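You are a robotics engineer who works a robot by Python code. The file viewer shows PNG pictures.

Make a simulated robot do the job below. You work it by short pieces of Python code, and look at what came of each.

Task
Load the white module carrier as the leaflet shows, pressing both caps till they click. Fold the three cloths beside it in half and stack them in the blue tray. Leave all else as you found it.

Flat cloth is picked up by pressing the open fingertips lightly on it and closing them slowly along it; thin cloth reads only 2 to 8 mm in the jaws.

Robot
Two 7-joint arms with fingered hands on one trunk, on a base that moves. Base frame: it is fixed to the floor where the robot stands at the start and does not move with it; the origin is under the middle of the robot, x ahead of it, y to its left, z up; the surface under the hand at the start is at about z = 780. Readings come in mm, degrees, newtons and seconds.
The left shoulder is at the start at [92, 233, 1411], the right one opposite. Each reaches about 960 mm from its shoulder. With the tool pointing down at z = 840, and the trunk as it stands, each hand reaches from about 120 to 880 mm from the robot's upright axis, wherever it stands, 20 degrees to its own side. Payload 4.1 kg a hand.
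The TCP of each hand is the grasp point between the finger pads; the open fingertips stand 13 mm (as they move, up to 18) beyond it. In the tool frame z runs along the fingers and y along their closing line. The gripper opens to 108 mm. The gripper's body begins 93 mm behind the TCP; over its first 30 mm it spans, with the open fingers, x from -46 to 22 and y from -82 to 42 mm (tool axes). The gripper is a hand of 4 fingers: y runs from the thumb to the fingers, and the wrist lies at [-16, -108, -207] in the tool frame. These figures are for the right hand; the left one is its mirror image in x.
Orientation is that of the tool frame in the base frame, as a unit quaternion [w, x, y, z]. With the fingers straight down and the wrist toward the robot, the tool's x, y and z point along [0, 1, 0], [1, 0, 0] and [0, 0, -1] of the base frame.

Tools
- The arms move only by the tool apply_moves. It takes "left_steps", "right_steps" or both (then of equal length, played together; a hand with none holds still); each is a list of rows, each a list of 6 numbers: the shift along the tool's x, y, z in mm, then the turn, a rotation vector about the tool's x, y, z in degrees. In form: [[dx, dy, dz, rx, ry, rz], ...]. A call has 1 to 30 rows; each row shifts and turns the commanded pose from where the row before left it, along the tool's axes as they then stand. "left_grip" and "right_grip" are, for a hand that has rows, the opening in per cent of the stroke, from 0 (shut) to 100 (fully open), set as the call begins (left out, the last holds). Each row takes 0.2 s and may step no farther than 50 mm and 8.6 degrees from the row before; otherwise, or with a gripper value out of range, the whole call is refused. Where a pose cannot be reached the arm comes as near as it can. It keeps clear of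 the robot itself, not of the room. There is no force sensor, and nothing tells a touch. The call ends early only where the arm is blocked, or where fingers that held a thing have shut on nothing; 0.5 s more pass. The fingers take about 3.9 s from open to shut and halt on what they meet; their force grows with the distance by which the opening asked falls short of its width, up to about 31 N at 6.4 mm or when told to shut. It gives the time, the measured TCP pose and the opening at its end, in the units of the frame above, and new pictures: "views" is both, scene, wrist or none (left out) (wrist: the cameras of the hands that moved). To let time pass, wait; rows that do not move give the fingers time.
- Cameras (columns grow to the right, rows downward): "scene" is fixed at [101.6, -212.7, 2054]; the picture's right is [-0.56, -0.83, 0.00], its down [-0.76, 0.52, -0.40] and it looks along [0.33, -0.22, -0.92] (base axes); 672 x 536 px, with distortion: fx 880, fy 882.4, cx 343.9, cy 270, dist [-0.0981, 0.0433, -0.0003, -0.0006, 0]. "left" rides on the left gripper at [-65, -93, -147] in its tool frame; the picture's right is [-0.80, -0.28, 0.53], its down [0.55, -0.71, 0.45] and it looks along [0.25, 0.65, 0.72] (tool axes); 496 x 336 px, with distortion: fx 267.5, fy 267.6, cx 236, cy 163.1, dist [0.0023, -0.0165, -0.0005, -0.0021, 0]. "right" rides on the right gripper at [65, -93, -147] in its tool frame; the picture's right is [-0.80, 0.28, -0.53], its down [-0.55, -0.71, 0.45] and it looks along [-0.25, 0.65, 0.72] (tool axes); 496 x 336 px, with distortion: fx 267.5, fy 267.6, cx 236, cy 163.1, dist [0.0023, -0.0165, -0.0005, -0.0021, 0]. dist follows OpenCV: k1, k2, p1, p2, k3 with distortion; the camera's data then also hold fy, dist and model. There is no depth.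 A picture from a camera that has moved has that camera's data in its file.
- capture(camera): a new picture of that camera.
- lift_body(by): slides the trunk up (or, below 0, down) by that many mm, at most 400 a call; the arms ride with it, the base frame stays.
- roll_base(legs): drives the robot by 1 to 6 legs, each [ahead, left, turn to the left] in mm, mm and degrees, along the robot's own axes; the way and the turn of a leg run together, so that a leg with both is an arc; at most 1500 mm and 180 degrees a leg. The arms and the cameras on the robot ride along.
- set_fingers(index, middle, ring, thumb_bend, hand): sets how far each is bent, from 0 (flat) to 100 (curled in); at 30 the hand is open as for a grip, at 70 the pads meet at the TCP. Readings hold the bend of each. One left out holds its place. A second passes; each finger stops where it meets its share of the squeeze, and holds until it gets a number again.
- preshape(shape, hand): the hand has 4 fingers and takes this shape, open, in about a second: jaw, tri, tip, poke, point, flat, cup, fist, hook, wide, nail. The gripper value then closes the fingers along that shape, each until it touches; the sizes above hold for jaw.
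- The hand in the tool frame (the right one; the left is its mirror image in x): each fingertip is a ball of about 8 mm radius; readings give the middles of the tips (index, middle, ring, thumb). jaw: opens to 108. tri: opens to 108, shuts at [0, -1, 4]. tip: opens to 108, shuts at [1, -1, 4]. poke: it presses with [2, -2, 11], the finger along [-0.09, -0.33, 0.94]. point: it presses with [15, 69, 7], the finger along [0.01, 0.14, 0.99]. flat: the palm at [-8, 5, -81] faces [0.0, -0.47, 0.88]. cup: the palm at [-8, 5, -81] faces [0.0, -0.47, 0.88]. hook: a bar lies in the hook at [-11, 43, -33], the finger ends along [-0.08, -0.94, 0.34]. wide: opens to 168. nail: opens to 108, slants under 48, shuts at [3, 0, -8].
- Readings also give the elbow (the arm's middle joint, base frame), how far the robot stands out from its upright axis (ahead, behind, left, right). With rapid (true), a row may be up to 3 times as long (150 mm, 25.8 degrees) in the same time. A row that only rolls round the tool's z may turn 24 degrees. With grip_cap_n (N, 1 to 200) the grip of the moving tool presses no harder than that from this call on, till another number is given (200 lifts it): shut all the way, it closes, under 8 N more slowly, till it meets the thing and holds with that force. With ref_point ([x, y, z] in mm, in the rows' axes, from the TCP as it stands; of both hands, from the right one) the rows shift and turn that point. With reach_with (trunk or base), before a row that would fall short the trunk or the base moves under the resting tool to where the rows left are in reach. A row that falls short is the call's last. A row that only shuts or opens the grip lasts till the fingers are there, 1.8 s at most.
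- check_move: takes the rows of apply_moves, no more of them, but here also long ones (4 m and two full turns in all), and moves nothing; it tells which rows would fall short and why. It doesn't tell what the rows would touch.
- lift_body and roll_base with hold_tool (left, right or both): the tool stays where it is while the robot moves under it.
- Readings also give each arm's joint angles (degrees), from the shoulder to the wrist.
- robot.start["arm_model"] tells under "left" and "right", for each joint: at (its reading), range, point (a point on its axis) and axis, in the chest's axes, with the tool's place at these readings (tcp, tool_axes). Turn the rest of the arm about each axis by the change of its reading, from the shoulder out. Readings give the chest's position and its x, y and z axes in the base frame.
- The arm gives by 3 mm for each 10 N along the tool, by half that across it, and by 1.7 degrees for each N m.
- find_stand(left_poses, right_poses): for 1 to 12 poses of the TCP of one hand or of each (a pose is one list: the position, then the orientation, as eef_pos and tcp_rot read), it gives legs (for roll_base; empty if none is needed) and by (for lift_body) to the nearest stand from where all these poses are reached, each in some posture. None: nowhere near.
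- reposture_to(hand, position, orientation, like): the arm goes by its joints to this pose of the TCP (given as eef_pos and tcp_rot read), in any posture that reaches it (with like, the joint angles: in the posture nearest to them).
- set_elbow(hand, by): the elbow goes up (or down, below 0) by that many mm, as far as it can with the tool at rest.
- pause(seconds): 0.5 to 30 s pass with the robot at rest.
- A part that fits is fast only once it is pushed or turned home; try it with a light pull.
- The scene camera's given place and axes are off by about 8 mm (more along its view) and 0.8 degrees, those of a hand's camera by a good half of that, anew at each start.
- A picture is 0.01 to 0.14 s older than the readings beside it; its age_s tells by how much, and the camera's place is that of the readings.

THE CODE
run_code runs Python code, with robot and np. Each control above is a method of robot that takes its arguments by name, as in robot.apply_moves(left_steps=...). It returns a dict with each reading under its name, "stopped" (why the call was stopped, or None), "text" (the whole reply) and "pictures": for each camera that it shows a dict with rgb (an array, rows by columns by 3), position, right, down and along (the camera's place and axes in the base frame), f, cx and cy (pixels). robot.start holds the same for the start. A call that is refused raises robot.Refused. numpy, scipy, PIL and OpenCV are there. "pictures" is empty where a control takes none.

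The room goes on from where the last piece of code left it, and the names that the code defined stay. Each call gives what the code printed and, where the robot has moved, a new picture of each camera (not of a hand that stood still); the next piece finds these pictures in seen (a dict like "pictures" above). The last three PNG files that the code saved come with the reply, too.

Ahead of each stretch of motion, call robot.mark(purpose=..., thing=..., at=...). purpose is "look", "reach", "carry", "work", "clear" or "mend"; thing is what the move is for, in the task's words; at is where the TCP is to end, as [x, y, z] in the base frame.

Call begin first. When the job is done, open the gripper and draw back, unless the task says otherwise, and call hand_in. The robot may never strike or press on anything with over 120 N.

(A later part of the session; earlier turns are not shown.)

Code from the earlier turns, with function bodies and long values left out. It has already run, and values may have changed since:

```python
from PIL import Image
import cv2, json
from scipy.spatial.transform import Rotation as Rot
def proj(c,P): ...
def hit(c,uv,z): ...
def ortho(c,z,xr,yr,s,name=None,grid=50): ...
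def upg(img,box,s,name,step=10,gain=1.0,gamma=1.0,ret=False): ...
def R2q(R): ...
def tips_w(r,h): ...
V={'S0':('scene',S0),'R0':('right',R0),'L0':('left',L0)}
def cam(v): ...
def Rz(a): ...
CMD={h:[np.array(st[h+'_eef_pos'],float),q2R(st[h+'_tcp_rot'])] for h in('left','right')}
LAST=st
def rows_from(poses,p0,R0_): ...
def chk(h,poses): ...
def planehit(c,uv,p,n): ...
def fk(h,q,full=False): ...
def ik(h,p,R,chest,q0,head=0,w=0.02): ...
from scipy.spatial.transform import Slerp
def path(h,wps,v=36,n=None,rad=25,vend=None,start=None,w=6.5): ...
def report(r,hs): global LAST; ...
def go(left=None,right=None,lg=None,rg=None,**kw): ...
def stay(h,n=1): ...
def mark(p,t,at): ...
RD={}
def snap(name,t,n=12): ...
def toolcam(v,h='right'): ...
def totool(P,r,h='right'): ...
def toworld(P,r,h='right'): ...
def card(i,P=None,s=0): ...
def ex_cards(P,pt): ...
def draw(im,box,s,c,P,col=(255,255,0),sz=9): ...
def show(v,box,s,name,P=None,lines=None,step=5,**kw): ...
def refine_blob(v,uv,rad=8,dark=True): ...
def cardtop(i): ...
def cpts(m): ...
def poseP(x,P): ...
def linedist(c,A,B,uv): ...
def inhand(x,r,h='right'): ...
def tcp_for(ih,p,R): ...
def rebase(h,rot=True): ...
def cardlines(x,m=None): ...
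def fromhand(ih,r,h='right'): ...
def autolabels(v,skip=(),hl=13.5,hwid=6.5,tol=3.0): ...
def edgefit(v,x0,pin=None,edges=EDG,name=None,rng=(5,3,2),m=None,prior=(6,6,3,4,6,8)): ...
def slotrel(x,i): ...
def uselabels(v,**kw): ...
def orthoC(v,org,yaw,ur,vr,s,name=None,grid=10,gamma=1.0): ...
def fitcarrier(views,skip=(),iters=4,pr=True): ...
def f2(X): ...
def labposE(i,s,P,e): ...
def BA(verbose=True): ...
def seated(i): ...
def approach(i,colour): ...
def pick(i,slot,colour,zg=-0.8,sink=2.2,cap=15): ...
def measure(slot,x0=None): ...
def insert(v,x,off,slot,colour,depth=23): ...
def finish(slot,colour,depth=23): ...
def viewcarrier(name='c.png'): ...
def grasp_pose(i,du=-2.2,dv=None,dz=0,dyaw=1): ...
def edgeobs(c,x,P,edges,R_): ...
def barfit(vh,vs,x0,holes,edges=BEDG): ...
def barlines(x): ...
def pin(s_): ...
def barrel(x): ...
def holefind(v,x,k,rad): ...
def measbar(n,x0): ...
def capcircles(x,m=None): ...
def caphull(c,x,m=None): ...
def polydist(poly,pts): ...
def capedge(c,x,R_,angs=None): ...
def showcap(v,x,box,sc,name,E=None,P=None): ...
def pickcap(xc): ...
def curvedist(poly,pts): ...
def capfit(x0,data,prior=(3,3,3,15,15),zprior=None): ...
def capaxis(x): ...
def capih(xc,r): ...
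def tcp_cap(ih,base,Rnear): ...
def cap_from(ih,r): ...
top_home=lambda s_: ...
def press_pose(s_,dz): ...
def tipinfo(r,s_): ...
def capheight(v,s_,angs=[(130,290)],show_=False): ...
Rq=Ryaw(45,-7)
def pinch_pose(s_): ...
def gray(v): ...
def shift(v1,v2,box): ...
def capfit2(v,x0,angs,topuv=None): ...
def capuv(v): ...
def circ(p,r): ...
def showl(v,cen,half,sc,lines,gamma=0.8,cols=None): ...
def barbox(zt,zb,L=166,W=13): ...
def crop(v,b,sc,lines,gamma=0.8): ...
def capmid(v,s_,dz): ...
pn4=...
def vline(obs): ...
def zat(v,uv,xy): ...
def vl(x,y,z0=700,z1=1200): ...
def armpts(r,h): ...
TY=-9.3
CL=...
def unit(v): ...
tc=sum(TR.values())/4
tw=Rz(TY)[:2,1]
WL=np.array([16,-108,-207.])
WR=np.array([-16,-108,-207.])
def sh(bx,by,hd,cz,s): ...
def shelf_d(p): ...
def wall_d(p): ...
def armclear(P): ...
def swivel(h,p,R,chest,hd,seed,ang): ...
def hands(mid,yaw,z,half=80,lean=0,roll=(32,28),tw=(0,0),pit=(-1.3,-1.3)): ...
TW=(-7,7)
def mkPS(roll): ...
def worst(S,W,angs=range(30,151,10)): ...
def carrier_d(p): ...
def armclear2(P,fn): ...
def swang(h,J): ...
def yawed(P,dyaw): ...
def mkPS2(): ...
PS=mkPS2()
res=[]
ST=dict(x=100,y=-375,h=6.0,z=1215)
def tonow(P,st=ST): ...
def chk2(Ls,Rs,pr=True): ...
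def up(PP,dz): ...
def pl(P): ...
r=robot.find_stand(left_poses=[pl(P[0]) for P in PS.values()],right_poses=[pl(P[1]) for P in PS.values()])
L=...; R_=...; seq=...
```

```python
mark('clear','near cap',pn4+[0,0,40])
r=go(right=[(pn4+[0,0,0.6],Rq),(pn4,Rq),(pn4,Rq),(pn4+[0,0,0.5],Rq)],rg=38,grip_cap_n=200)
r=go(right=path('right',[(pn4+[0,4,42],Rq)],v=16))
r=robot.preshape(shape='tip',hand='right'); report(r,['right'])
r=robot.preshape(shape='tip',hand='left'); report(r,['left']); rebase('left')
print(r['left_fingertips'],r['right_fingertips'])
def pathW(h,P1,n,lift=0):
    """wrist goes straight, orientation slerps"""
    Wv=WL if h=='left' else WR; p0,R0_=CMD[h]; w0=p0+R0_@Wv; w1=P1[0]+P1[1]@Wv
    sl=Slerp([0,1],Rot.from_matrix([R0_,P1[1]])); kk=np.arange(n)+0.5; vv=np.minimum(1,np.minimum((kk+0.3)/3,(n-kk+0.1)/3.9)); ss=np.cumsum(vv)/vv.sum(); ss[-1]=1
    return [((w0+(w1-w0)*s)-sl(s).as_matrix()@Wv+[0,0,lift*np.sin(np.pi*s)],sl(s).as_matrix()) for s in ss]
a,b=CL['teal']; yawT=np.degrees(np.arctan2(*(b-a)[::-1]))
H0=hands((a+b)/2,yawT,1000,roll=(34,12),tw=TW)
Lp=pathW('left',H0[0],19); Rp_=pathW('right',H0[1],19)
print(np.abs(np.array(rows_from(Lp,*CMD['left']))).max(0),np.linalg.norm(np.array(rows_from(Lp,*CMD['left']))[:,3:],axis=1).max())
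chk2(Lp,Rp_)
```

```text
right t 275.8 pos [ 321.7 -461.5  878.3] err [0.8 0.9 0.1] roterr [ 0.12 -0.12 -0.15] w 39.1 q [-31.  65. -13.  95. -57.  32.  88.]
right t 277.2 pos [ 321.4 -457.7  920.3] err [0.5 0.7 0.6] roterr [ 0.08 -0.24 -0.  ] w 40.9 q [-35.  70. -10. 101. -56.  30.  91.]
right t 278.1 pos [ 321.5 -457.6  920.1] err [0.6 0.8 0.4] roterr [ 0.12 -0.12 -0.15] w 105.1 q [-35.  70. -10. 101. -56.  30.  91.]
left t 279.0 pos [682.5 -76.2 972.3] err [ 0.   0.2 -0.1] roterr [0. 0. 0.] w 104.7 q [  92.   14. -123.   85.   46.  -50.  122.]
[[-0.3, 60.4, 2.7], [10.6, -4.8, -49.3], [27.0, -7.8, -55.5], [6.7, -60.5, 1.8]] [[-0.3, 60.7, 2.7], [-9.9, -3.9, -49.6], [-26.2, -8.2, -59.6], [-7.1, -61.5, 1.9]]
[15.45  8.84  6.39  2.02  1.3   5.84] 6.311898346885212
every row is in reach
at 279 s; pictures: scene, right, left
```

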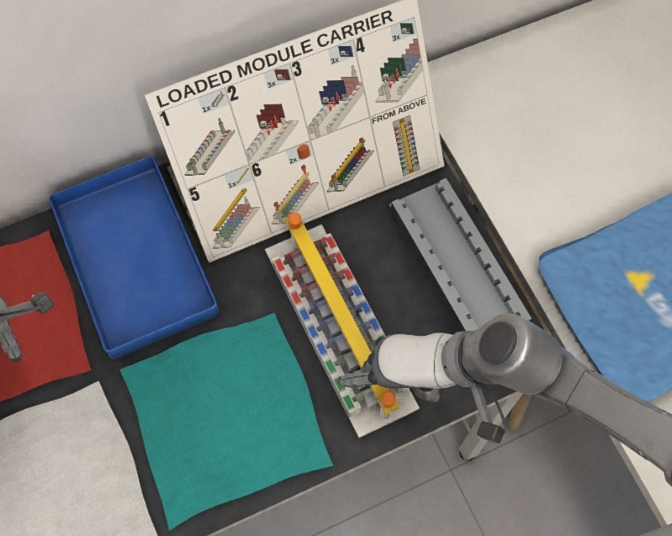

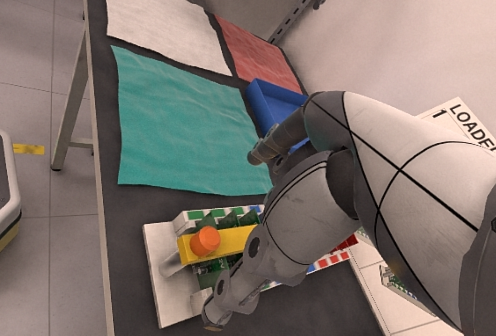

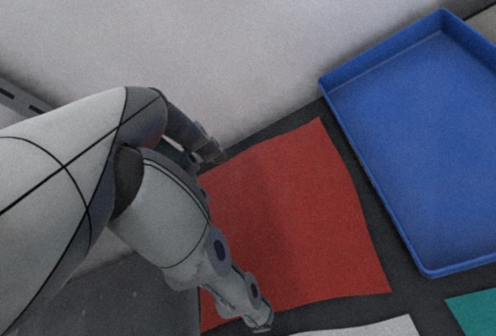

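```python
TW=(-3.3,3.3); PIT=(-0.5,-0.5)
H0=hands((a+b)/2,yawT,1000,roll=(34,12),tw=TW,pit=PIT)
Lp=pathW('left',H0[0],19); Rp_=pathW('right',H0[1],19)
SL=armpts(LAST,'left')[1]
cl=[round(worst(SL,P[0]+P[1]@WL,(90,110,126,140))) for P in Lp[::2]]; print(cl, round(armclear(armpts(LAST,'left'))))
if min(cl[1:])>=cl[0]-1:
    mark('reach','teal cloth',(H0[0][0]+H0[1][0])/2)
    r=go(left=Lp,right=Rp_,lg=52,rg=52)
    print(r['left_fingertips'],r['right_fingertips'],r['left_elbow'],r['right_elbow'],[round(swang(h,armpts(r,h))) for h in ('left','right')])
    snap('S110','scene',8); snap('R110','right',10); snap('L110','left',10)
```

```text
[-8, -4, 2, 8, 13, 17, 21, 26, 31, 33] 4
left t 284.0 pos [ 536.7 -276.6 1000.6] err [-0.79  1.23  0.6 ] roterr [ 0.29  0.1  -0.04] w 54.0 q [  94.    4. -122.   84.   -7.  -24.   79.]
right t 284.0 pos [ 382.8 -240.5  999.2] err [ 1.29  1.67 -0.8 ] roterr [ 0.04 -0.17 -0.06] w 56.4 q [   8.   74.  -35.  126. -108.   40.  144.]
[[-0.2, 34.7, 3.8], [9.4, -4.0, -51.0], [26.9, -7.9, -59.0], [3.4, -36.2, 3.3]] [[0.4, 36.5, 5.5], [-9.9, -4.0, -51.2], [-26.2, -8.2, -59.6], [-3.7, -35.8, 2.9]] [459.0, 122.0, 1388.0] [130.0, -601.0, 1272.0] [121, 92]
at 284 s; pictures: scene, right, left
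```

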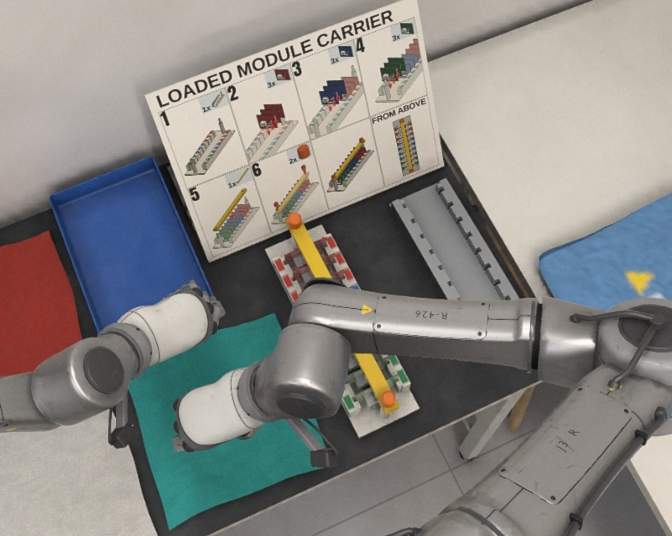

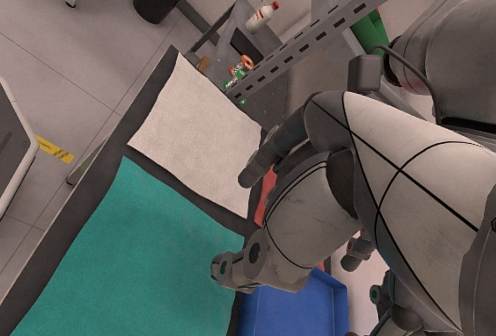

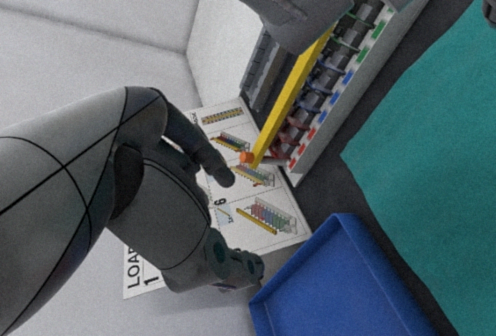

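```python
Wl=CMD['left'][0]+CMD['left'][1]@WL
print([round(worst(sh(2+98*t,-3-369*t,7.5*t,1389,1),Wl,(100,110,120,130))) for t in np.linspace(0,1,11)])
ch=np.array([100,-372,1389.]); qn=np.array(LAST['right_joint angles'])
for ang in (100,115):
    qt,e,J=swivel('right',*H0[1],ch,7.5,np.array([69,7,-129,124,-9,-91,81.]),ang); print(ang,qt.round(0),round(e,1),J[3].round(0))
    for t in np.linspace(0,1,7):
        P,Rm,J=fk('right',qn+(qt-qn)*t,True); print('   ',(Rz(7.5)@P+ch).round(0),(Rz(7.5)@J[5]+ch).round(0),(Rz(7.5)@J[3]+ch).round(0))
ortho(cam('R110'),784,(300,700),(-200,230),2,'a.png')
Image.fromarray(upg(V['R110'][1]['rgb'],np.array([100,0,420,200]),4,None,10,ret=True,gamma=0.8)).save('b.png')
```

```text
[36, 24, 16, 12, 11, 11, 14, 21, 32, 43, 59]
100 [  80.   15. -123.  136.    3.  -77.   93.] 0.0 [ 585. -525. 1320.]
    [ 504. -556. 1004.] [ 459. -662. 1207.] [ 303. -948. 1274.]
    [ 476. -391. 1087.] [ 458. -589. 1212.] [ 360. -905. 1227.]
    [ 453. -287. 1177.] [ 451. -516. 1225.] [ 425. -846. 1202.]
    [ 433. -215. 1217.] [ 432. -448. 1238.] [ 488. -774. 1203.]
    [ 403. -164. 1185.] [ 400. -391. 1243.] [ 540. -694. 1226.]
    [ 370. -164. 1094.] [ 359. -353. 1232.] [ 574. -609. 1267.]
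    [ 382. -242. 1000.] [ 325. -343. 1204.] [ 585. -525. 1320.]
115 [  92.   10. -130.  136.    2.  -74.  108.] 0.0 [ 581. -471. 1383.]
    [ 504. -556. 1004.] [ 459. -662. 1207.] [ 303. -948. 1274.]
    [ 472. -382. 1091.] [ 460. -581. 1215.] [ 370. -900. 1226.]
    [ 436. -272. 1185.] [ 452. -500. 1232.] [ 445. -831. 1207.]
    [ 398. -197. 1228.] [ 428. -428. 1249.] [ 514. -748. 1219.]
    [ 355. -148. 1194.] [ 388. -372. 1254.] [ 565. -656. 1258.]
    [ 331. -156. 1095.] [ 347. -341. 1238.] [ 588. -561. 1317.]
    [ 382. -242. 1000.] [ 325. -343. 1204.] [ 581. -471. 1383.]
at 284 s; pictures: a.png, b.png
```

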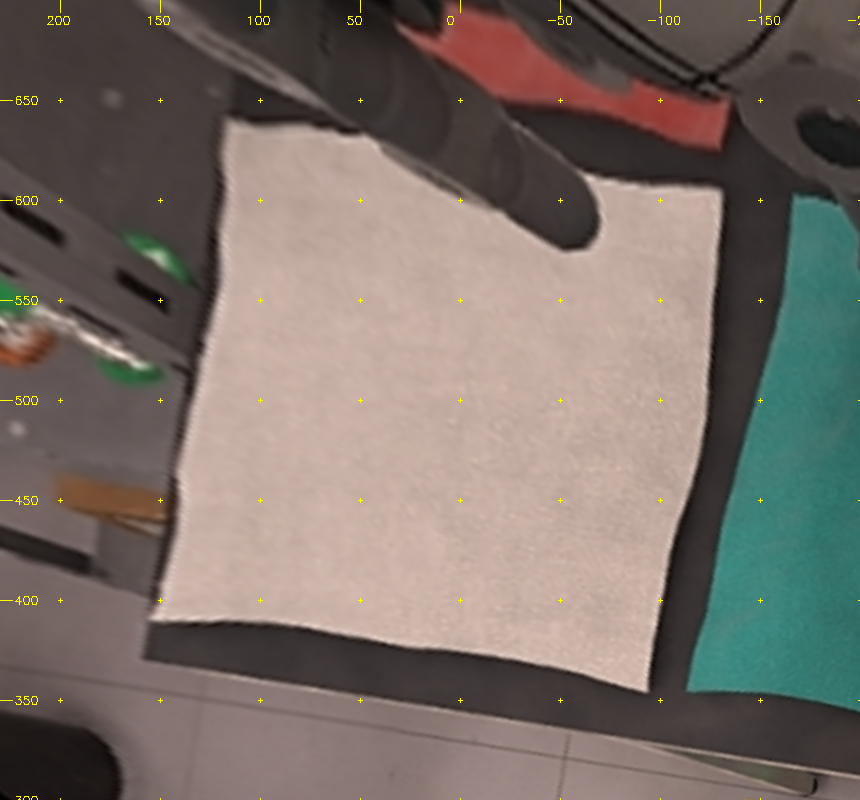

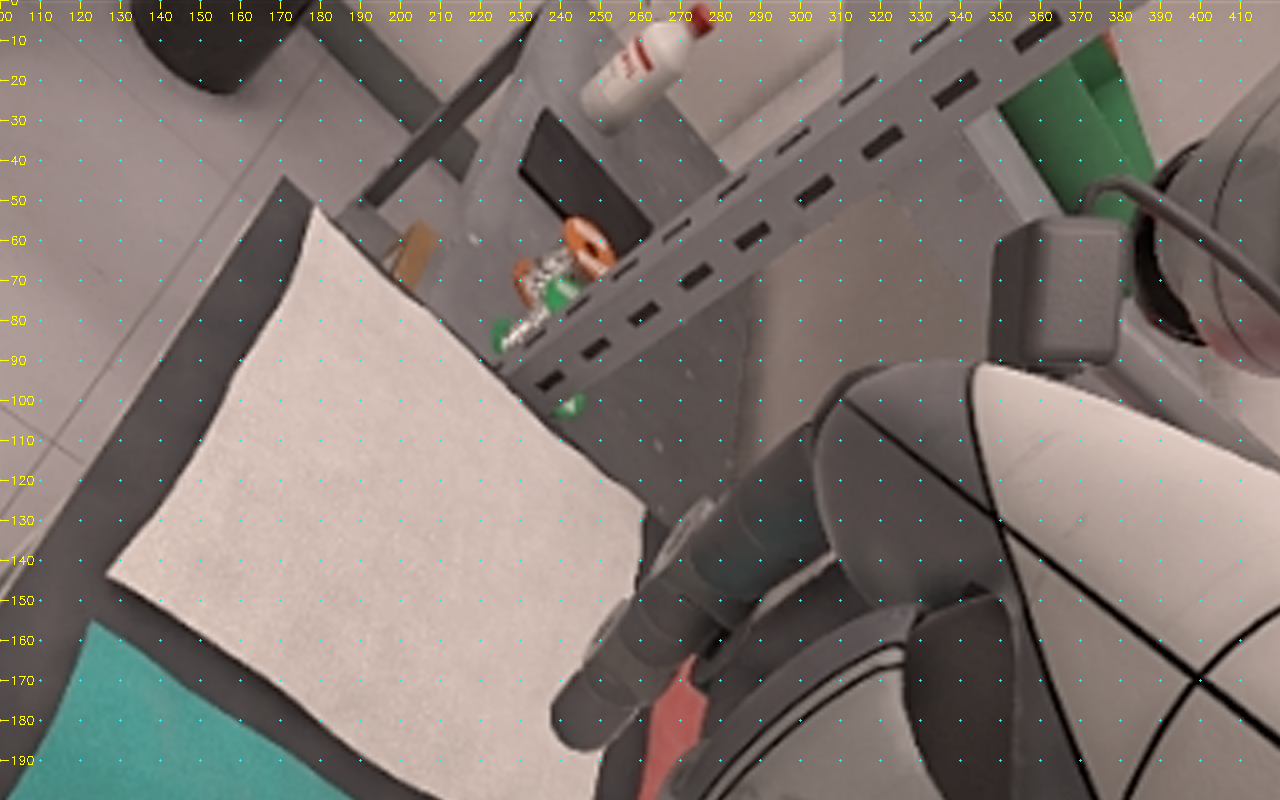

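```python
for nm,fx in (('straight',lambda t:t),('side first',lambda t:max(0,(t-0.7)/0.3))):
    for angs in ((100,),(110,),(120,),(130,)):
        print(nm,angs,[round(worst(sh(2+98*fx(t),-3-369*t,7.5*fx(t),1389,1),Wl,angs)) for t in np.linspace(0,1,11)])
def segd(a,b,c,d):
    A=np.linspace(a,b,12); B=np.linspace(c,d,12); return np.linalg.norm(A[:,None]-B[None],axis=2).min()
Lk=CMD['left'][0]+CMD['left'][1]@[10,20,-100]
for tgt in ([480,-520,1000],[440,-450,1000],[420,-400,1000],[400,-340,1000]):
    qt,e,J=swivel('right',np.array(tgt,float),H0[1][1],ch,7.5,np.array([69,7,-129,124,-9,-91,81.]),100); dm=[];tp=[]
    for t in np.linspace(0,1,13):
        P,Rm,J=fk('right',qn+(qt-qn)*t,True); P=Rz(7.5)@P+ch; Wp=Rz(7.5)@J[5]+ch; tp.append(P)
        dm.append(min(segd(P,Wp,CMD['left'][0],Lk),segd(P,Wp,Lk,Wl)))
    print(tgt,qt.round(0),round(e,1),'min dist',round(min(dm)),np.round(tp[6]))
print(hit(cam('L110'),(185,52),770))
```

```text
straight (100,) [36, 24, 16, 12, 11, 13, 20, 31, 48, 70, 97]
straight (110,) [38, 27, 19, 14, 11, 11, 14, 21, 32, 50, 73]
straight (120,) [49, 40, 33, 29, 27, 26, 26, 28, 33, 43, 59]
straight (130,) [68, 61, 57, 56, 55, 54, 54, 54, 54, 56, 63]
side first (100,) [36, 31, 29, 31, 37, 47, 60, 78, 78, 84, 97]
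side first (110,) [38, 32, 30, 30, 34, 41, 51, 65, 62, 64, 73]
side first (120,) [49, 44, 42, 42, 43, 48, 54, 65, 58, 56, 59]
side first (130,) [68, 65, 64, 64, 65, 68, 72, 78, 71, 66, 63]
[480, -520, 1000] [ 32.  78. -88. 144.  -0. -38.  37.] 4.5 min dist 144 [ 480. -427. 1116.]
[440, -450, 1000] [  55.   64. -118.  144.  -19.  -51.   63.] 10.9 min dist 87 [ 441. -369. 1112.]
[420, -400, 1000] [  64.   49. -127.  144.  -19.  -63.   75.] 9.3 min dist 66 [ 427. -321. 1135.]
[400, -340, 1000] [  72.   33. -128.  144.  -11.  -75.   84.] 0.0 min dist 71 [ 422. -271. 1177.]
[  705.15 -1630.96   770.  ]
at 284 s; pictures: none, as the robot has not moved
```

```python
ch0=np.array(LAST['chest position']); P_now=fk('right',qn); pR=P_now[0]+ch0; RR=P_now[1]
q=qn.copy()
for ang in range(92,171,8):
    q,e,J=swivel('right',pR,RR,ch0,0,q,ang)
    qf=q.copy(); 
    if q[5]>0: qf[4]+=180 if q[4]<0 else -180; qf[5]*=-1; qf[6]+=-180 if q[6]>0 else 180
    qf,e2,J=swivel('right',pR,RR,ch0,0,qf,ang)
    dev=[];dm=[]
    for t in np.linspace(0,1,13):
        P,Rm,J_=fk('right',qn+(qf-qn)*t,True); P=P+ch0; Wp=J_[5]+ch0; dev.append(np.linalg.norm(P-pR)); dm.append(min(segd(P,Wp,CMD['left'][0],Lk),segd(P,Wp,Lk,Wl)))
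    print(ang,q.round(0),round(e,1),qf.round(0),round(e2,1),'dev',round(max(dev)),'dist',round(min(dm)),J[3].round(0))
```

```text
92 [   8.   74.  -35.  126. -108.   40.  144.] 0.0 [  8.  77. -51. 144.  37. -39.  -4.] 2.7 dev 190 dist 15 [ 124. -605. 1285.]
100 [  17.   79.  -47.  127. -109.   33.  148.] 0.0 [ 17.  81. -64. 144.  29. -33.   5.] 0.0 dev 176 dist 40 [ 147. -609. 1317.]
108 [  29.   83.  -61.  127. -112.   27.  155.] 0.0 [ 31.  84. -82. 142.  17. -27.  18.] 0.0 dev 159 dist 73 [ 176. -608. 1352.]
116 [  43.   84.  -78.  128. -117.   22.  163.] 0.0 [  47.   85. -102.  139.    0.  -22.   36.] 0.0 dev 142 dist 102 [ 206. -601. 1384.]
124 [  56.   84.  -93.  128. -123.   17.  172.] 1.8 [  63.   84. -121.  135.  -20.  -18.   59.] 0.0 dev 126 dist 122 [ 238. -589. 1413.]
132 [  64.   84. -102.  127. -122.   13.  172.] 7.4 [  75.   81. -134.  131.  -41.  -16.   84.] 0.0 dev 116 dist 126 [ 270. -572. 1439.]
140 [  72.   83. -112.  126. -120.    9.  172.] 12.8 [  85.   76. -144.  128.  -55.  -18.  104.] 0.0 dev 119 dist 126 [ 301. -551. 1462.]
148 [  79.   81. -122.  124. -118.    4.  172.] 18.2 [  88.   74. -147.  127.  -62.  -19.  113.] 4.7 dev 119 dist 126 [ 312. -541. 1470.]
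156 [  88.   74. -147.  125.  -68.  -19.  119.] 12.0 [  88.   74. -147.  125.  -68.  -19.  119.] 12.0 dev 114 dist 126 [ 314. -539. 1472.]
164 [  89.   74. -147.  124.  -74.  -18.  126.] 19.3 [  89.   74. -147.  124.  -74.  -18.  126.] 19.3 dev 109 dist 125 [ 317. -537. 1474.]
at 284 s; pictures: none, as the robot has not moved
```

```python
mark('reach','teal cloth',H0[1][0])
try:
    r=robot.reposture_to(hand='right',position=[float(x) for x in H0[1][0]],orientation=[float(x) for x in R2q(H0[1][1])],like=[75,81,-134,131,-41,-16,84])
    report(r,['left','right']); print(r['right_elbow'],r['left_elbow'])
except robot.Refused as e:
    print('refused',e)
```

```text
left t 286.8 pos [ 537.  -276.6 1000.7] err [-0.49  1.23  0.7 ] roterr [ 0.33  0.11 -0.15] w 54.0 q [  94.    4. -122.   84.   -7.  -24.   79.]
right t 286.8 pos [ 382.2 -241.8 1000.3] err [0.69 0.37 0.3 ] roterr [-0.02  0.29 -0.17] w 56.4 q [  72.   82. -131.  131.  -36.  -15.   78.]
[260.0, -579.0, 1432.0] [459.0, 121.0, 1389.0]
at 287 s; pictures: scene
```

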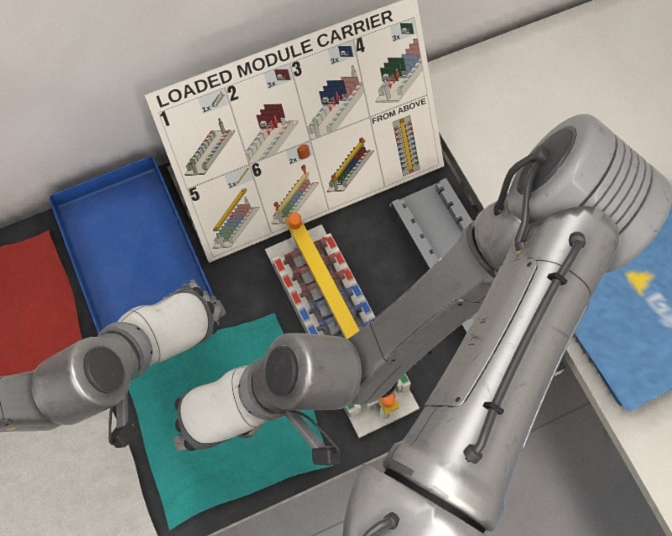

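```python
r=robot.roll_base(legs=[[0,-260,0],[94,-112,7.5]],hold_tool='both')
report(r,['left','right']); print(r['robot x, y, heading'],r['chest position'],r['left_elbow'],r['right_elbow'],[round(swang(h,armpts(r,h))) for h in ('left','right')])
print(r['text'][:300])
```

```text
left t 295.6 pos [ 537.6 -275.1 1001.2] err [0.11 2.73 1.2 ] roterr [-0.19  0.05 -0.43] w 54.0 q [  80.   49. -127.  121.  -44.  -24.   72.]
right t 295.6 pos [ 382.2 -240.5 1000.6] err [0.69 1.67 0.6 ] roterr [ 0.08  0.28 -0.29] w 56.4 q [  79.   15. -123.  138.    3.  -80.   92.]
[102.2, -363.0, 7.7] [107.3, -362.8, 1388.7] [463.0, 117.0, 1387.0] [589.0, -524.0, 1306.0] [121, 97]
time_s: 295.6
left_eef_pos: [537.6, -275.1, 1001.2]
left_tcp_rot: [0.048, 0.953, -0.078, 0.289]
left_gripper_width: 54.0
left_shape: tip
left_bend: [49.0, 93.0, 95.0, 50.0]
left_fingertips: [[-0.2, 34.7, 3.8], [9.4, -4.0, -51.0], [26.9, -7.9, -59.0], [3.4, -36.2, 3.3]]
left_joint angles: [80.3, 49.0
at 296 s; pictures: scene
```

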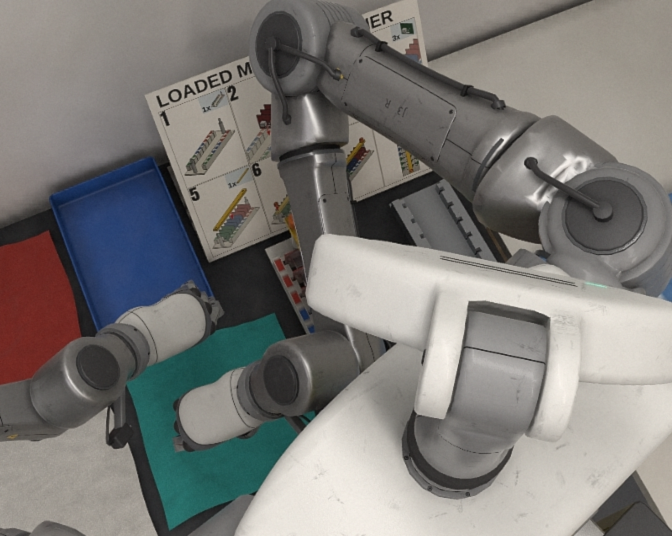

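```python
snap('R111','right',10); snap('L111','left',10)
for v0,v1,boxes in [('R110','R111',[[110,120,150,165],[165,40,200,70]]),('L110','L111',[[325,135,365,175],[320,200,365,235]])]:
    for b_ in boxes:
        u=np.array([(b_[0]+b_[2])/2,(b_[1]+b_[3])/2]); P=hit(cam(v0),u,784)
        print(v1,shift(v0,v1,b_),(proj(cam(v1),P[None])[0]-u).round(2))
def orth(v,z,xr,yr,s=1.0):
    c=cam(v); xs=np.arange(xr[0],xr[1],1/s); ys=np.arange(yr[0],yr[1],1/s); X,Y=np.meshgrid(xs,ys,indexing='ij')
    uv=proj(c,np.stack([X,Y,np.full_like(X,z)],-1)).astype(np.float32)
    return cv2.remap(np.asarray(c['rgb']),uv[...,0],uv[...,1],cv2.INTER_LINEAR).astype(float),X,Y
def mask(im,name):
    R_,G,B=im[...,0],im[...,1],im[...,2]
    if name=='teal': m=(G-R_>25)&(G-B>-12)
    elif name=='red': m=(R_-G>38)&(R_-B>30)
    else: m=(im.min(2)>125)&(im.max(2)-im.min(2)<45)
    m=cv2.morphologyEx(m.astype(np.uint8),cv2.MORPH_OPEN,np.ones((3,3))); n,lab,stt,_=cv2.connectedComponentsWithStats(m)
    return lab==1+np.argmax(stt[1:,4])
def profile(v,name,mid,yaw,z=784,us=(-120,-100,-80,-40,0,40,80,100,120)):
    im,X,Y=orth(v,z,(mid[0]-190,mid[0]+190),(mid[1]-190,mid[1]+190)); m=mask(im,name)
    u=Rz(yaw)[:2,0]; w=Rz(yaw)[:2,1]; P=np.c_[X[m],Y[m]]-mid; U=P@u; W_=P@w
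    print(' centroid',(P.mean(0)+mid).round(1),'area',m.sum())
    for a_ in us:
        s=np.abs(U-a_)<3
        if s.sum()>20: print('  u',a_,'right',W_[s].min().round(1),'left',W_[s].max().round(1),'mid',((W_[s].min()+W_[s].max())/2).round(1))
    for b_ in (-110,-60,0,60,110):
        s=np.abs(W_-b_)<3
        if s.sum()>20: print('  w',b_,'near',U[s].min().round(1),'far',U[s].max().round(1))
a,b=CL['teal']; print((a+b)/2,yawT); profile('S98','teal',(a+b)/2,yawT,783)
```

```text
R111 (array([2.01, 0.15], dtype=float32), 0.996) [1.44 1.44]
R111 (array([2.05, 0.55], dtype=float32), 0.99) [1.34 1.91]
L111 (array([1.25, 0.38], dtype=float32), 0.973) [ 1.13 -0.07]
L111 (array([0.83, 0.02], dtype=float32), 0.983) [ 0.94 -0.08]
[ 459.5 -260. ] -12.875001559612476
 centroid [ 456.2 -263.7] area 63374
  u -120 right -127.3 left 122.5 mid -2.4
  u -100 right -126.8 left 121.6 mid -2.6
  u -80 right -127.2 left 121.4 mid -2.9
  u -40 right -131.2 left 122.3 mid -4.4
  u 0 right -133.9 left 121.3 mid -6.3
  u 40 right -132.7 left 118.8 mid -7.0
  u 80 right -128.9 left 119.9 mid -4.5
  u 100 right -127.5 left 121.9 mid -2.8
  u 120 right -127.1 left 123.3 mid -1.9
  w -110 near -130.6 far 121.3
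  w -60 near -125.9 far 123.2
  w 0 near -128.1 far 127.9
  w 60 near -126.8 far 121.2
  w 110 near -133.3 far 119.9
at 296 s; pictures: none, as the robot has not moved
```

```python
midT=np.array([456.2,-263.7]); PIT=(-0.6,-1.4); RT=(34,12)
G=hands(midT,yawT,795,roll=RT,tw=TW,pit=PIT)
mark('reach','teal cloth',(G[0][0]+G[1][0])/2)
r=robot.lift_body(by=-170); report(r,['left','right']); rebase('left',False); rebase('right',False)
print(r['chest position'],r['left_elbow'],r['right_elbow'])
TIPS={'left':np.array([[-0.2,35.2,3.9],[3.5,-36,3.2]]),'right':np.array([[0.3,36,4.8],[-3.6,-35.8,3.0]])}
def ballpose(P,h,zb):
    """shift the pose so that the middle of the two tip balls lies on its xy, at height zb"""
    m=P[1]@TIPS[h].mean(0); return (np.r_[P[0][:2]-m[:2],zb-m[2]],P[1])
def tipz(r):
    for h in ('left','right'): print('   ',h,tips_w(r,h)[[0,3]].round(1).tolist(),r[h+'_bend'],r[h+'_gripper_width'])
Gl=ballpose(G[0],'left',798); Gr=ballpose(G[1],'right',798)
r=go(left=path('left',[Gl],n=5),right=path('right',[Gr],n=5)); tipz(r); print(r['chest position'])
snap('R112','right',8); snap('L112','left',8); snap('S112','scene',6)
```

```text
left t 298.2 pos [ 536.7 -274.6  832.1] err [  -0.79    3.23 -167.9 ] roterr [-0.19  0.16 -0.42] w 54.0 q [  80.   49. -127.  121.  -44.  -24.   72.]
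right t 298.2 pos [ 381.4 -240.7  831.6] err [  -0.11    1.47 -168.4 ] roterr [ 0.08  0.28 -0.29] w 56.4 q [  79.   15. -123.  138.    3.  -80.   92.]
[105.7, -362.3, 1219.3] [463.0, 117.0, 1218.0] [589.0, -524.0, 1137.0]
left t 300.3 pos [ 531.9 -283.9  798.6] err [ 1.06 -2.67 -1.44] roterr [-0.09  0.06 -0.43] w 54.0 q [  76.   46. -126.  118.  -44.  -25.   71.]
right t 300.3 pos [ 376.1 -247.3  800.3] err [ 0.28 -1.87 -1.17] roterr [ 0.09  0.36 -0.08] w 56.4 q [  75.   15. -127.  134.   -3.  -79.   92.]
    left [[527.7, -318.5, 797.0], [542.9, -249.2, 796.1]] [49.0, 93.0, 95.0, 50.0] 54.0
    right [[386.7, -212.2, 796.1], [370.5, -282.8, 797.0]] [49.0, 93.0, 95.0, 49.0] 56.4
[106.0, -362.4, 1218.6]
at 300 s; pictures: scene, right, left
```

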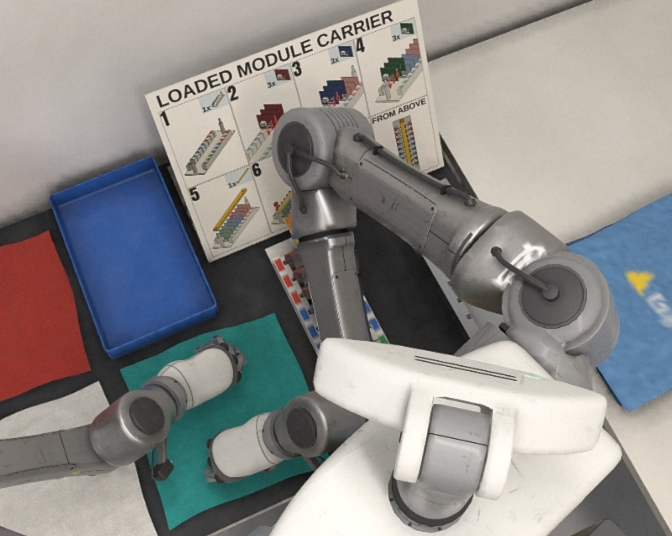

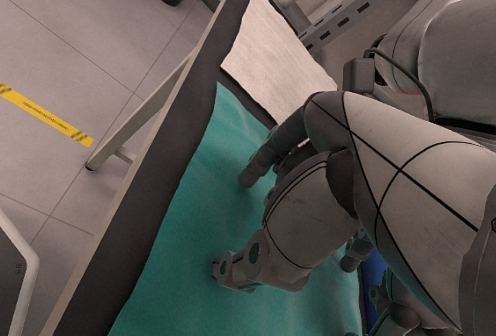

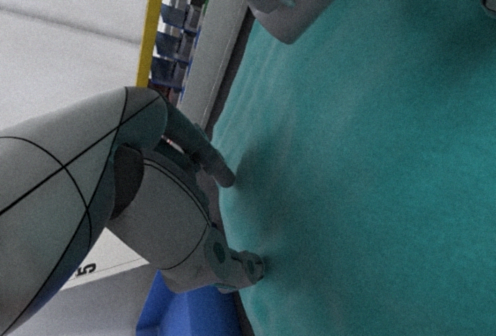

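```python
rebase('left',False); rebase('right',False)
Gl=ballpose(G[0],'left',789.5); Gr=ballpose(G[1],'right',789.5)
r=go(left=path('left',[Gl],n=3),right=path('right',[Gr],n=3)); tipz(r); print(r['chest position'])
snap('R113','right',8); snap('L113','left',8)
Image.fromarray(np.hstack([upg(V['R113'][1]['rgb'],np.array([180,130,330,310]),4,None,0,ret=True,gamma=0.6),upg(V['L113'][1]['rgb'],np.array([170,130,320,310]),4,None,0,ret=True,gamma=0.6)])).save('a.png')
```

```text
left t 301.1 pos [ 530.5 -281.3  792.4] err [-0.34 -0.07  0.86] roterr [-0.09  0.17 -0.42] w 54.1 q [  75.   46. -126.  117.  -45.  -25.   70.]
right t 301.1 pos [ 375.8 -245.   793.8] err [-0.02  0.43  0.83] roterr [ 0.2   0.34 -0.09] w 56.4 q [  74.   14. -127.  133.   -3.  -78.   92.]
    left [[526.3, -315.9, 790.7], [541.8, -245.7, 790.3]] [49.0, 93.0, 95.0, 50.0] 54.1
    right [[386.4, -209.9, 789.5], [370.1, -280.5, 790.6]] [49.0, 93.0, 95.0, 49.0] 56.4
[105.8, -362.3, 1218.8]
at 301 s; pictures: scene, right, left, a.png
```

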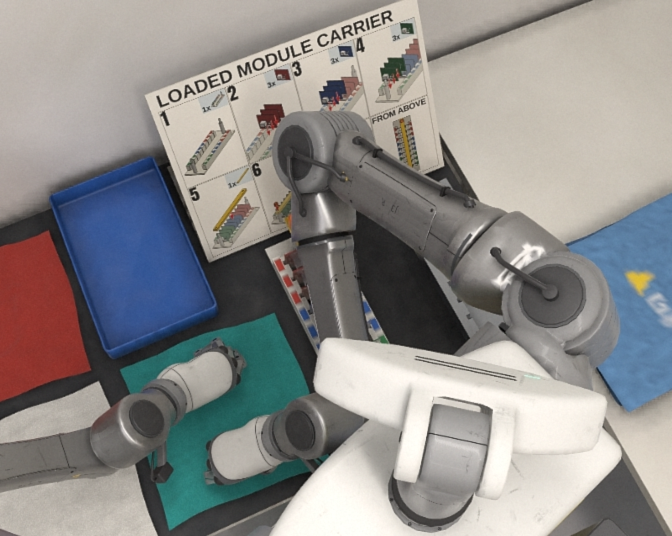

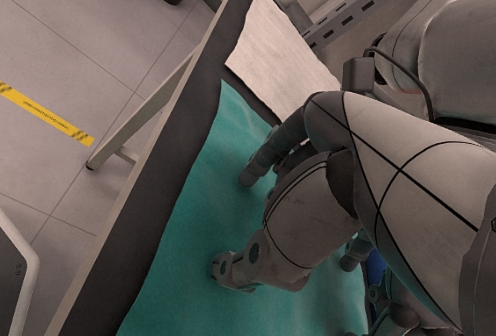

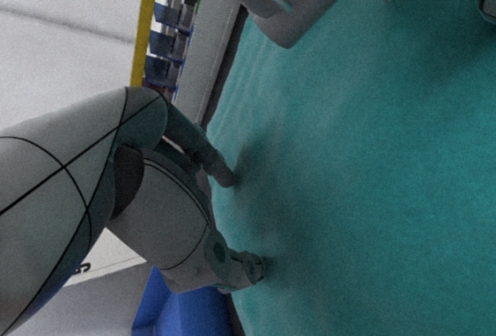

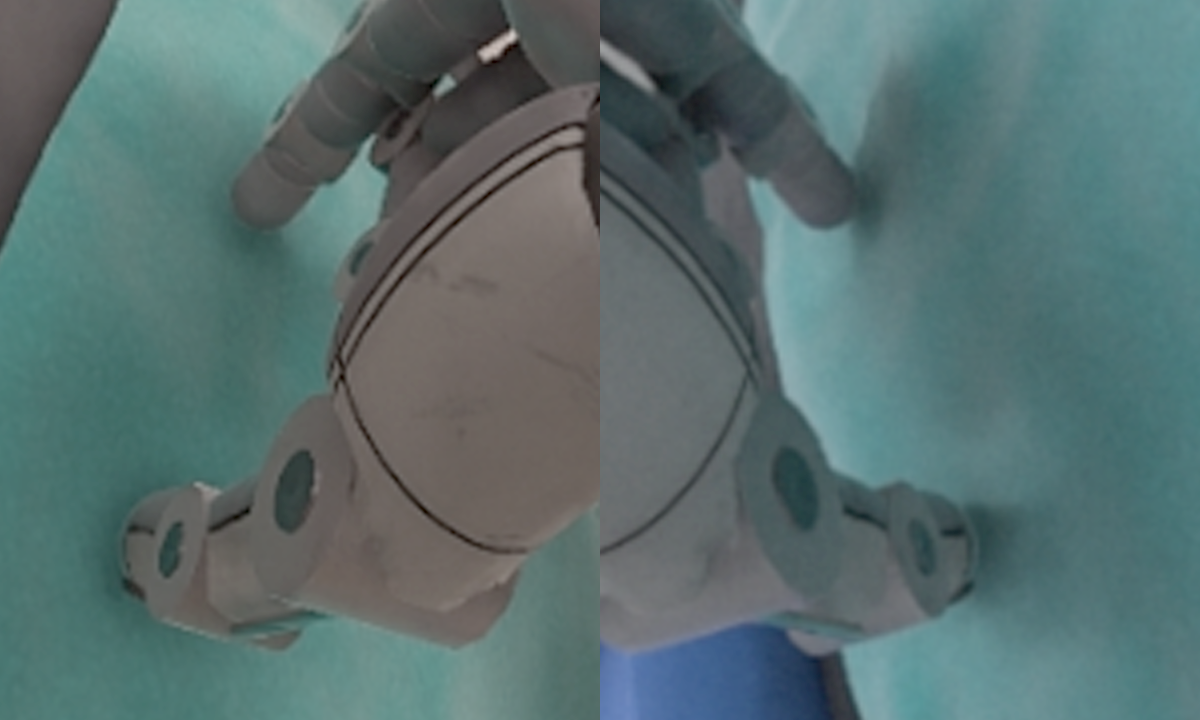

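```python
Gl=ballpose(G[0],'left',788); Gr=ballpose(G[1],'right',788)
mark('work','teal cloth',(Gl[0]+Gr[0])/2)
r=go(left=[Gl],right=[Gr]); tipz(r); print(r['chest position'])
r=go(left=[Gl],right=[Gr],lg=26,rg=26); tipz(r); print(r['chest position'])
snap('R114','right',8); snap('L114','left',8); snap('S114','scene',6)
Image.fromarray(np.hstack([upg(V['R114'][1]['rgb'],np.array([180,130,330,310]),4,None,0,ret=True,gamma=0.6),upg(V['L114'][1]['rgb'],np.array([170,130,320,310]),4,None,0,ret=True,gamma=0.6)])).save('a.png')
im=ortho(cam('S114'),783,(280,640),(-440,-80),2.5,None); im0=ortho(cam('S98'),783,(280,640),(-440,-80),2.5,None)
e=cv2.Canny(mask(im0.astype(float),'teal').astype(np.uint8)*255,50,150)>0; im[e]=(255,0,255); Image.fromarray(im).save('b.png')
```

```text
left t 301.8 pos [ 530.7 -281.2  791.6] err [-0.14  0.03  1.56] roterr [-0.04  0.29 -0.16] w 57.2 q [  75.   46. -126.  117.  -45.  -25.   70.]
right t 301.8 pos [ 375.7 -245.1  793.4] err [-0.12  0.33  1.93] roterr [ 0.41  0.31 -0.23] w 56.4 q [  74.   14. -127.  133.   -3.  -78.   92.]
    left [[526.4, -315.8, 789.8], [542.4, -245.6, 791.3]] [49.0, 93.0, 95.0, 48.0] 57.2
    right [[386.3, -210.0, 789.0], [369.5, -280.6, 790.1]] [49.0, 93.0, 95.0, 49.0] 56.4
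[105.4, -362.5, 1218.9]
left t 303.5 pos [ 529.4 -282.3  792.6] err [-1.44 -1.07  2.56] roterr [-0.12  0.16 -0.31] w 47.1 q [  75.   46. -126.  117.  -45.  -25.   70.]
right t 303.5 pos [ 375.1 -244.4  793.4] err [-0.72  1.03  1.93] roterr [-0.03  0.37 -0.07] w 50.7 q [  74.   14. -127.  133.   -3.  -78.   92.]
    left [[526.7, -304.4, 789.6], [533.0, -265.8, 790.2]] [59.0, 94.0, 95.0, 38.0] 47.1
    right [[380.8, -223.0, 790.3], [371.1, -259.3, 791.5]] [60.0, 94.0, 95.0, 37.0] 50.7
[104.7, -362.8, 1218.8]
at 304 s; pictures: scene, right, left, a.png, b.png
```

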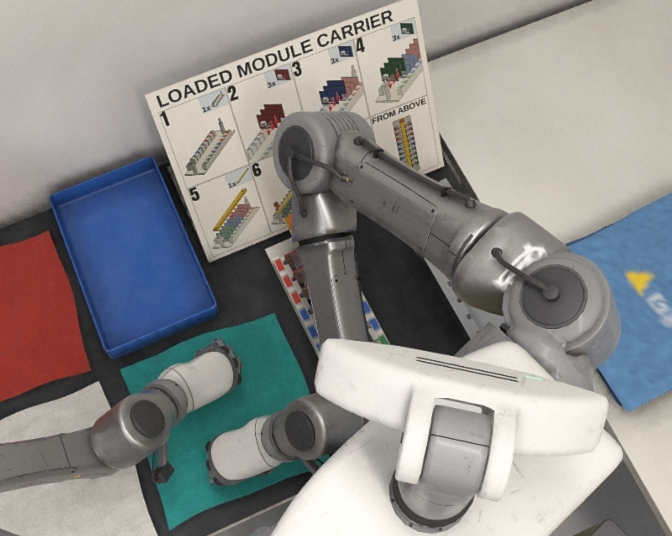

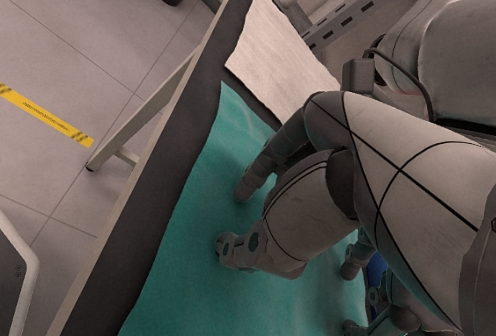

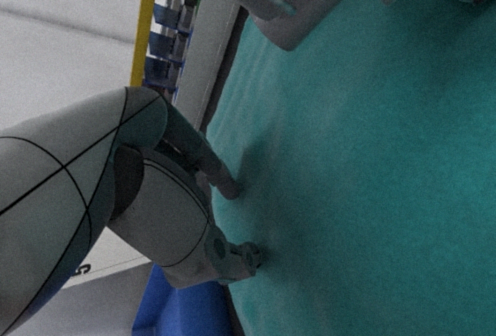

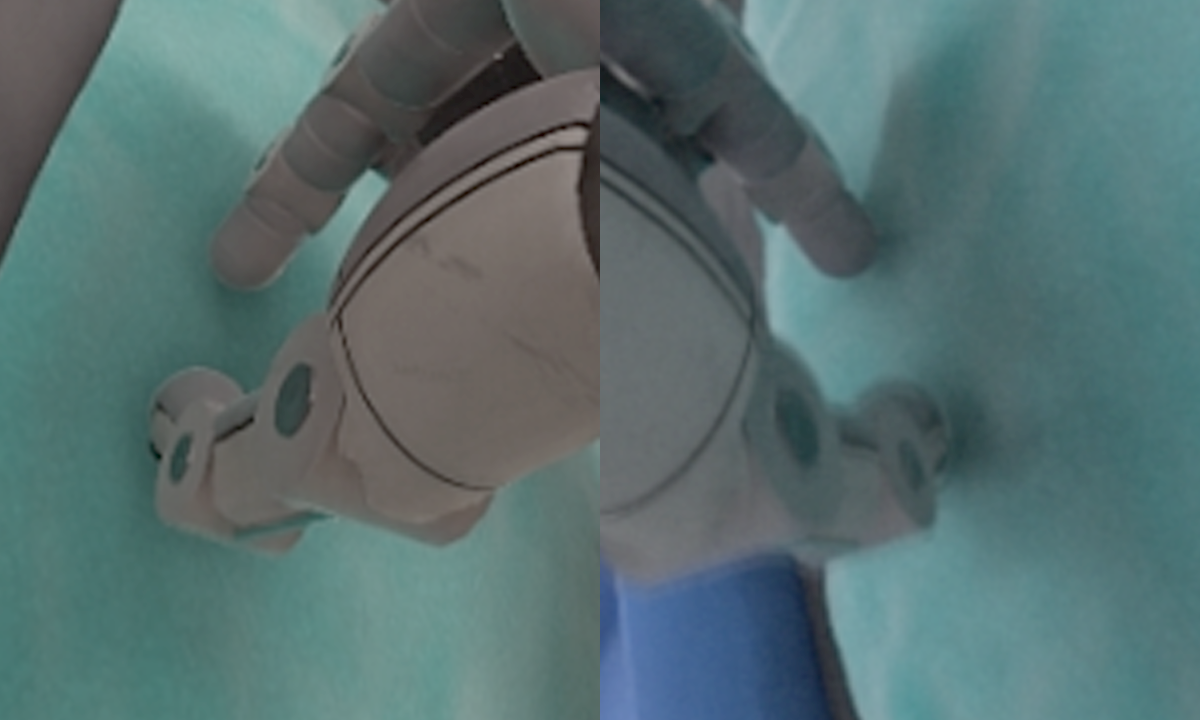

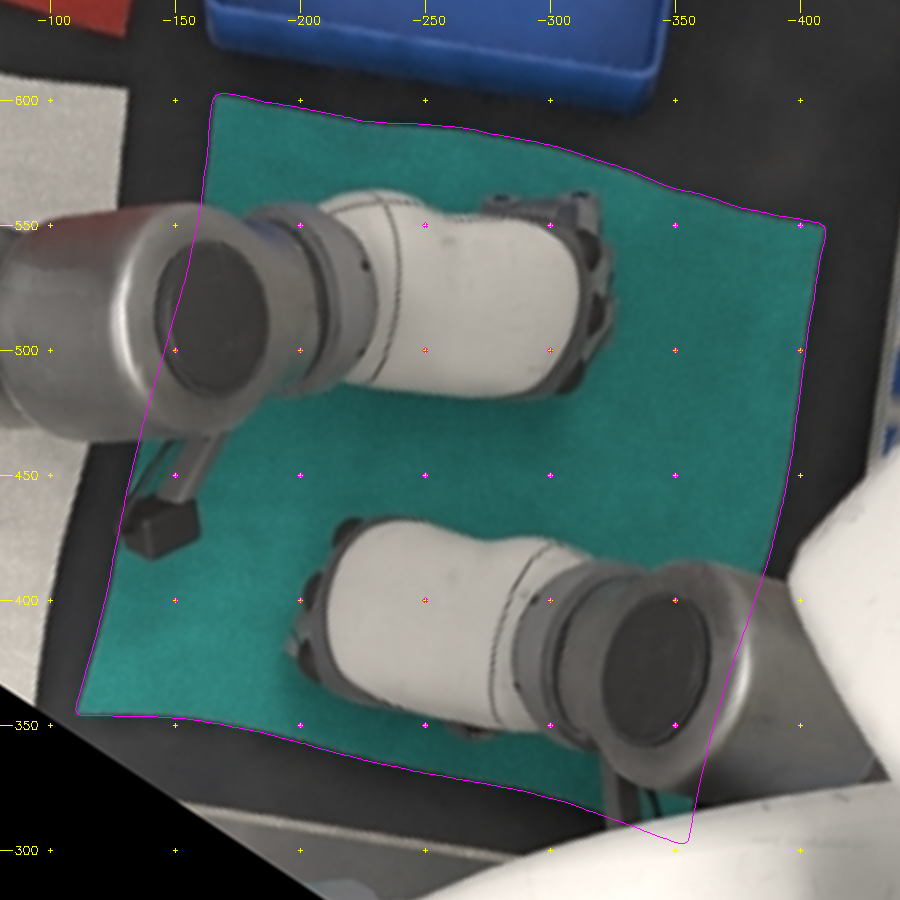

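```python
def enh(v,box,s,lo=None):
    im=np.asarray(V[v][1]['rgb'],float)[box[1]:box[3],box[0]:box[2],1]; a_,b_=np.percentile(im,[3,99]) if lo is None else lo
    return cv2.resize(np.clip((im-a_)/(b_-a_)*255,0,255).astype(np.uint8),None,fx=s,fy=s,interpolation=cv2.INTER_CUBIC)
Image.fromarray(np.vstack([np.hstack([enh(v,[190,120,420,336],3,(25,110)) for v in ('L113','L114')]),np.hstack([enh(v,[110,120,340,336],3,(25,110)) for v in ('R113','R114')])])).save('a.png')
print(RD['R114']['text'])
```

```text
time_s: 303.5
left_eef_pos: [529.4, -282.3, 792.6]
left_tcp_rot: [0.048, 0.953, -0.079, 0.29]
left_gripper_width: 47.1
left_shape: tip
left_bend: [59.0, 94.0, 95.0, 38.0]
left_fingertips: [[-1.2, 22.1, 4.0], [8.9, -4.3, -52.4], [26.9, -7.9, -59.0], [-0.4, -17.0, 1.7]]
left_joint angles: [74.7, 46.0, -126.0, 116.8, -45.2, -25.1, 70.4]
left_elbow: [464.0, 110.0, 1177.0]
right_eef_pos: [375.1, -244.4, 793.4]
right_tcp_rot: [0.102, 0.138, 0.985, 0.004]
right_gripper_width: 50.7
right_shape: tip
right_bend: [60.0, 94.0, 95.0, 37.0]
right_fingertips: [[1.1, 22.0, 3.8], [-10.7, -4.5, -51.8], [-26.2, -8.2, -59.6], [0.1, -15.5, 1.4]]
right_joint angles: [74.0, 14.4, -126.7, 133.1, -3.4, -78.3, 92.4]
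right_elbow: [580.0, -531.0, 1104.0]
left joints allow a turn about the tool's z of: [100.0, -40.0]
right joints allow a turn about the tool's z of: [40.0, -100.0]
trunk travel left (down, up): [-726.0, 214.0]
robot x, y, heading: [102.0, -362.9, 7.7]
stands out: [530.0, 290.0, 500.0, 310.0]
chest position: [104.7, -362.8, 1218.8]
chest axes: [[0.9912, 0.1323, -0.0026], [-0.1323, 0.9912, -0.0005], [0.0025, 0.0008, 1.0]]
at 304 s; pictures: a.png
```

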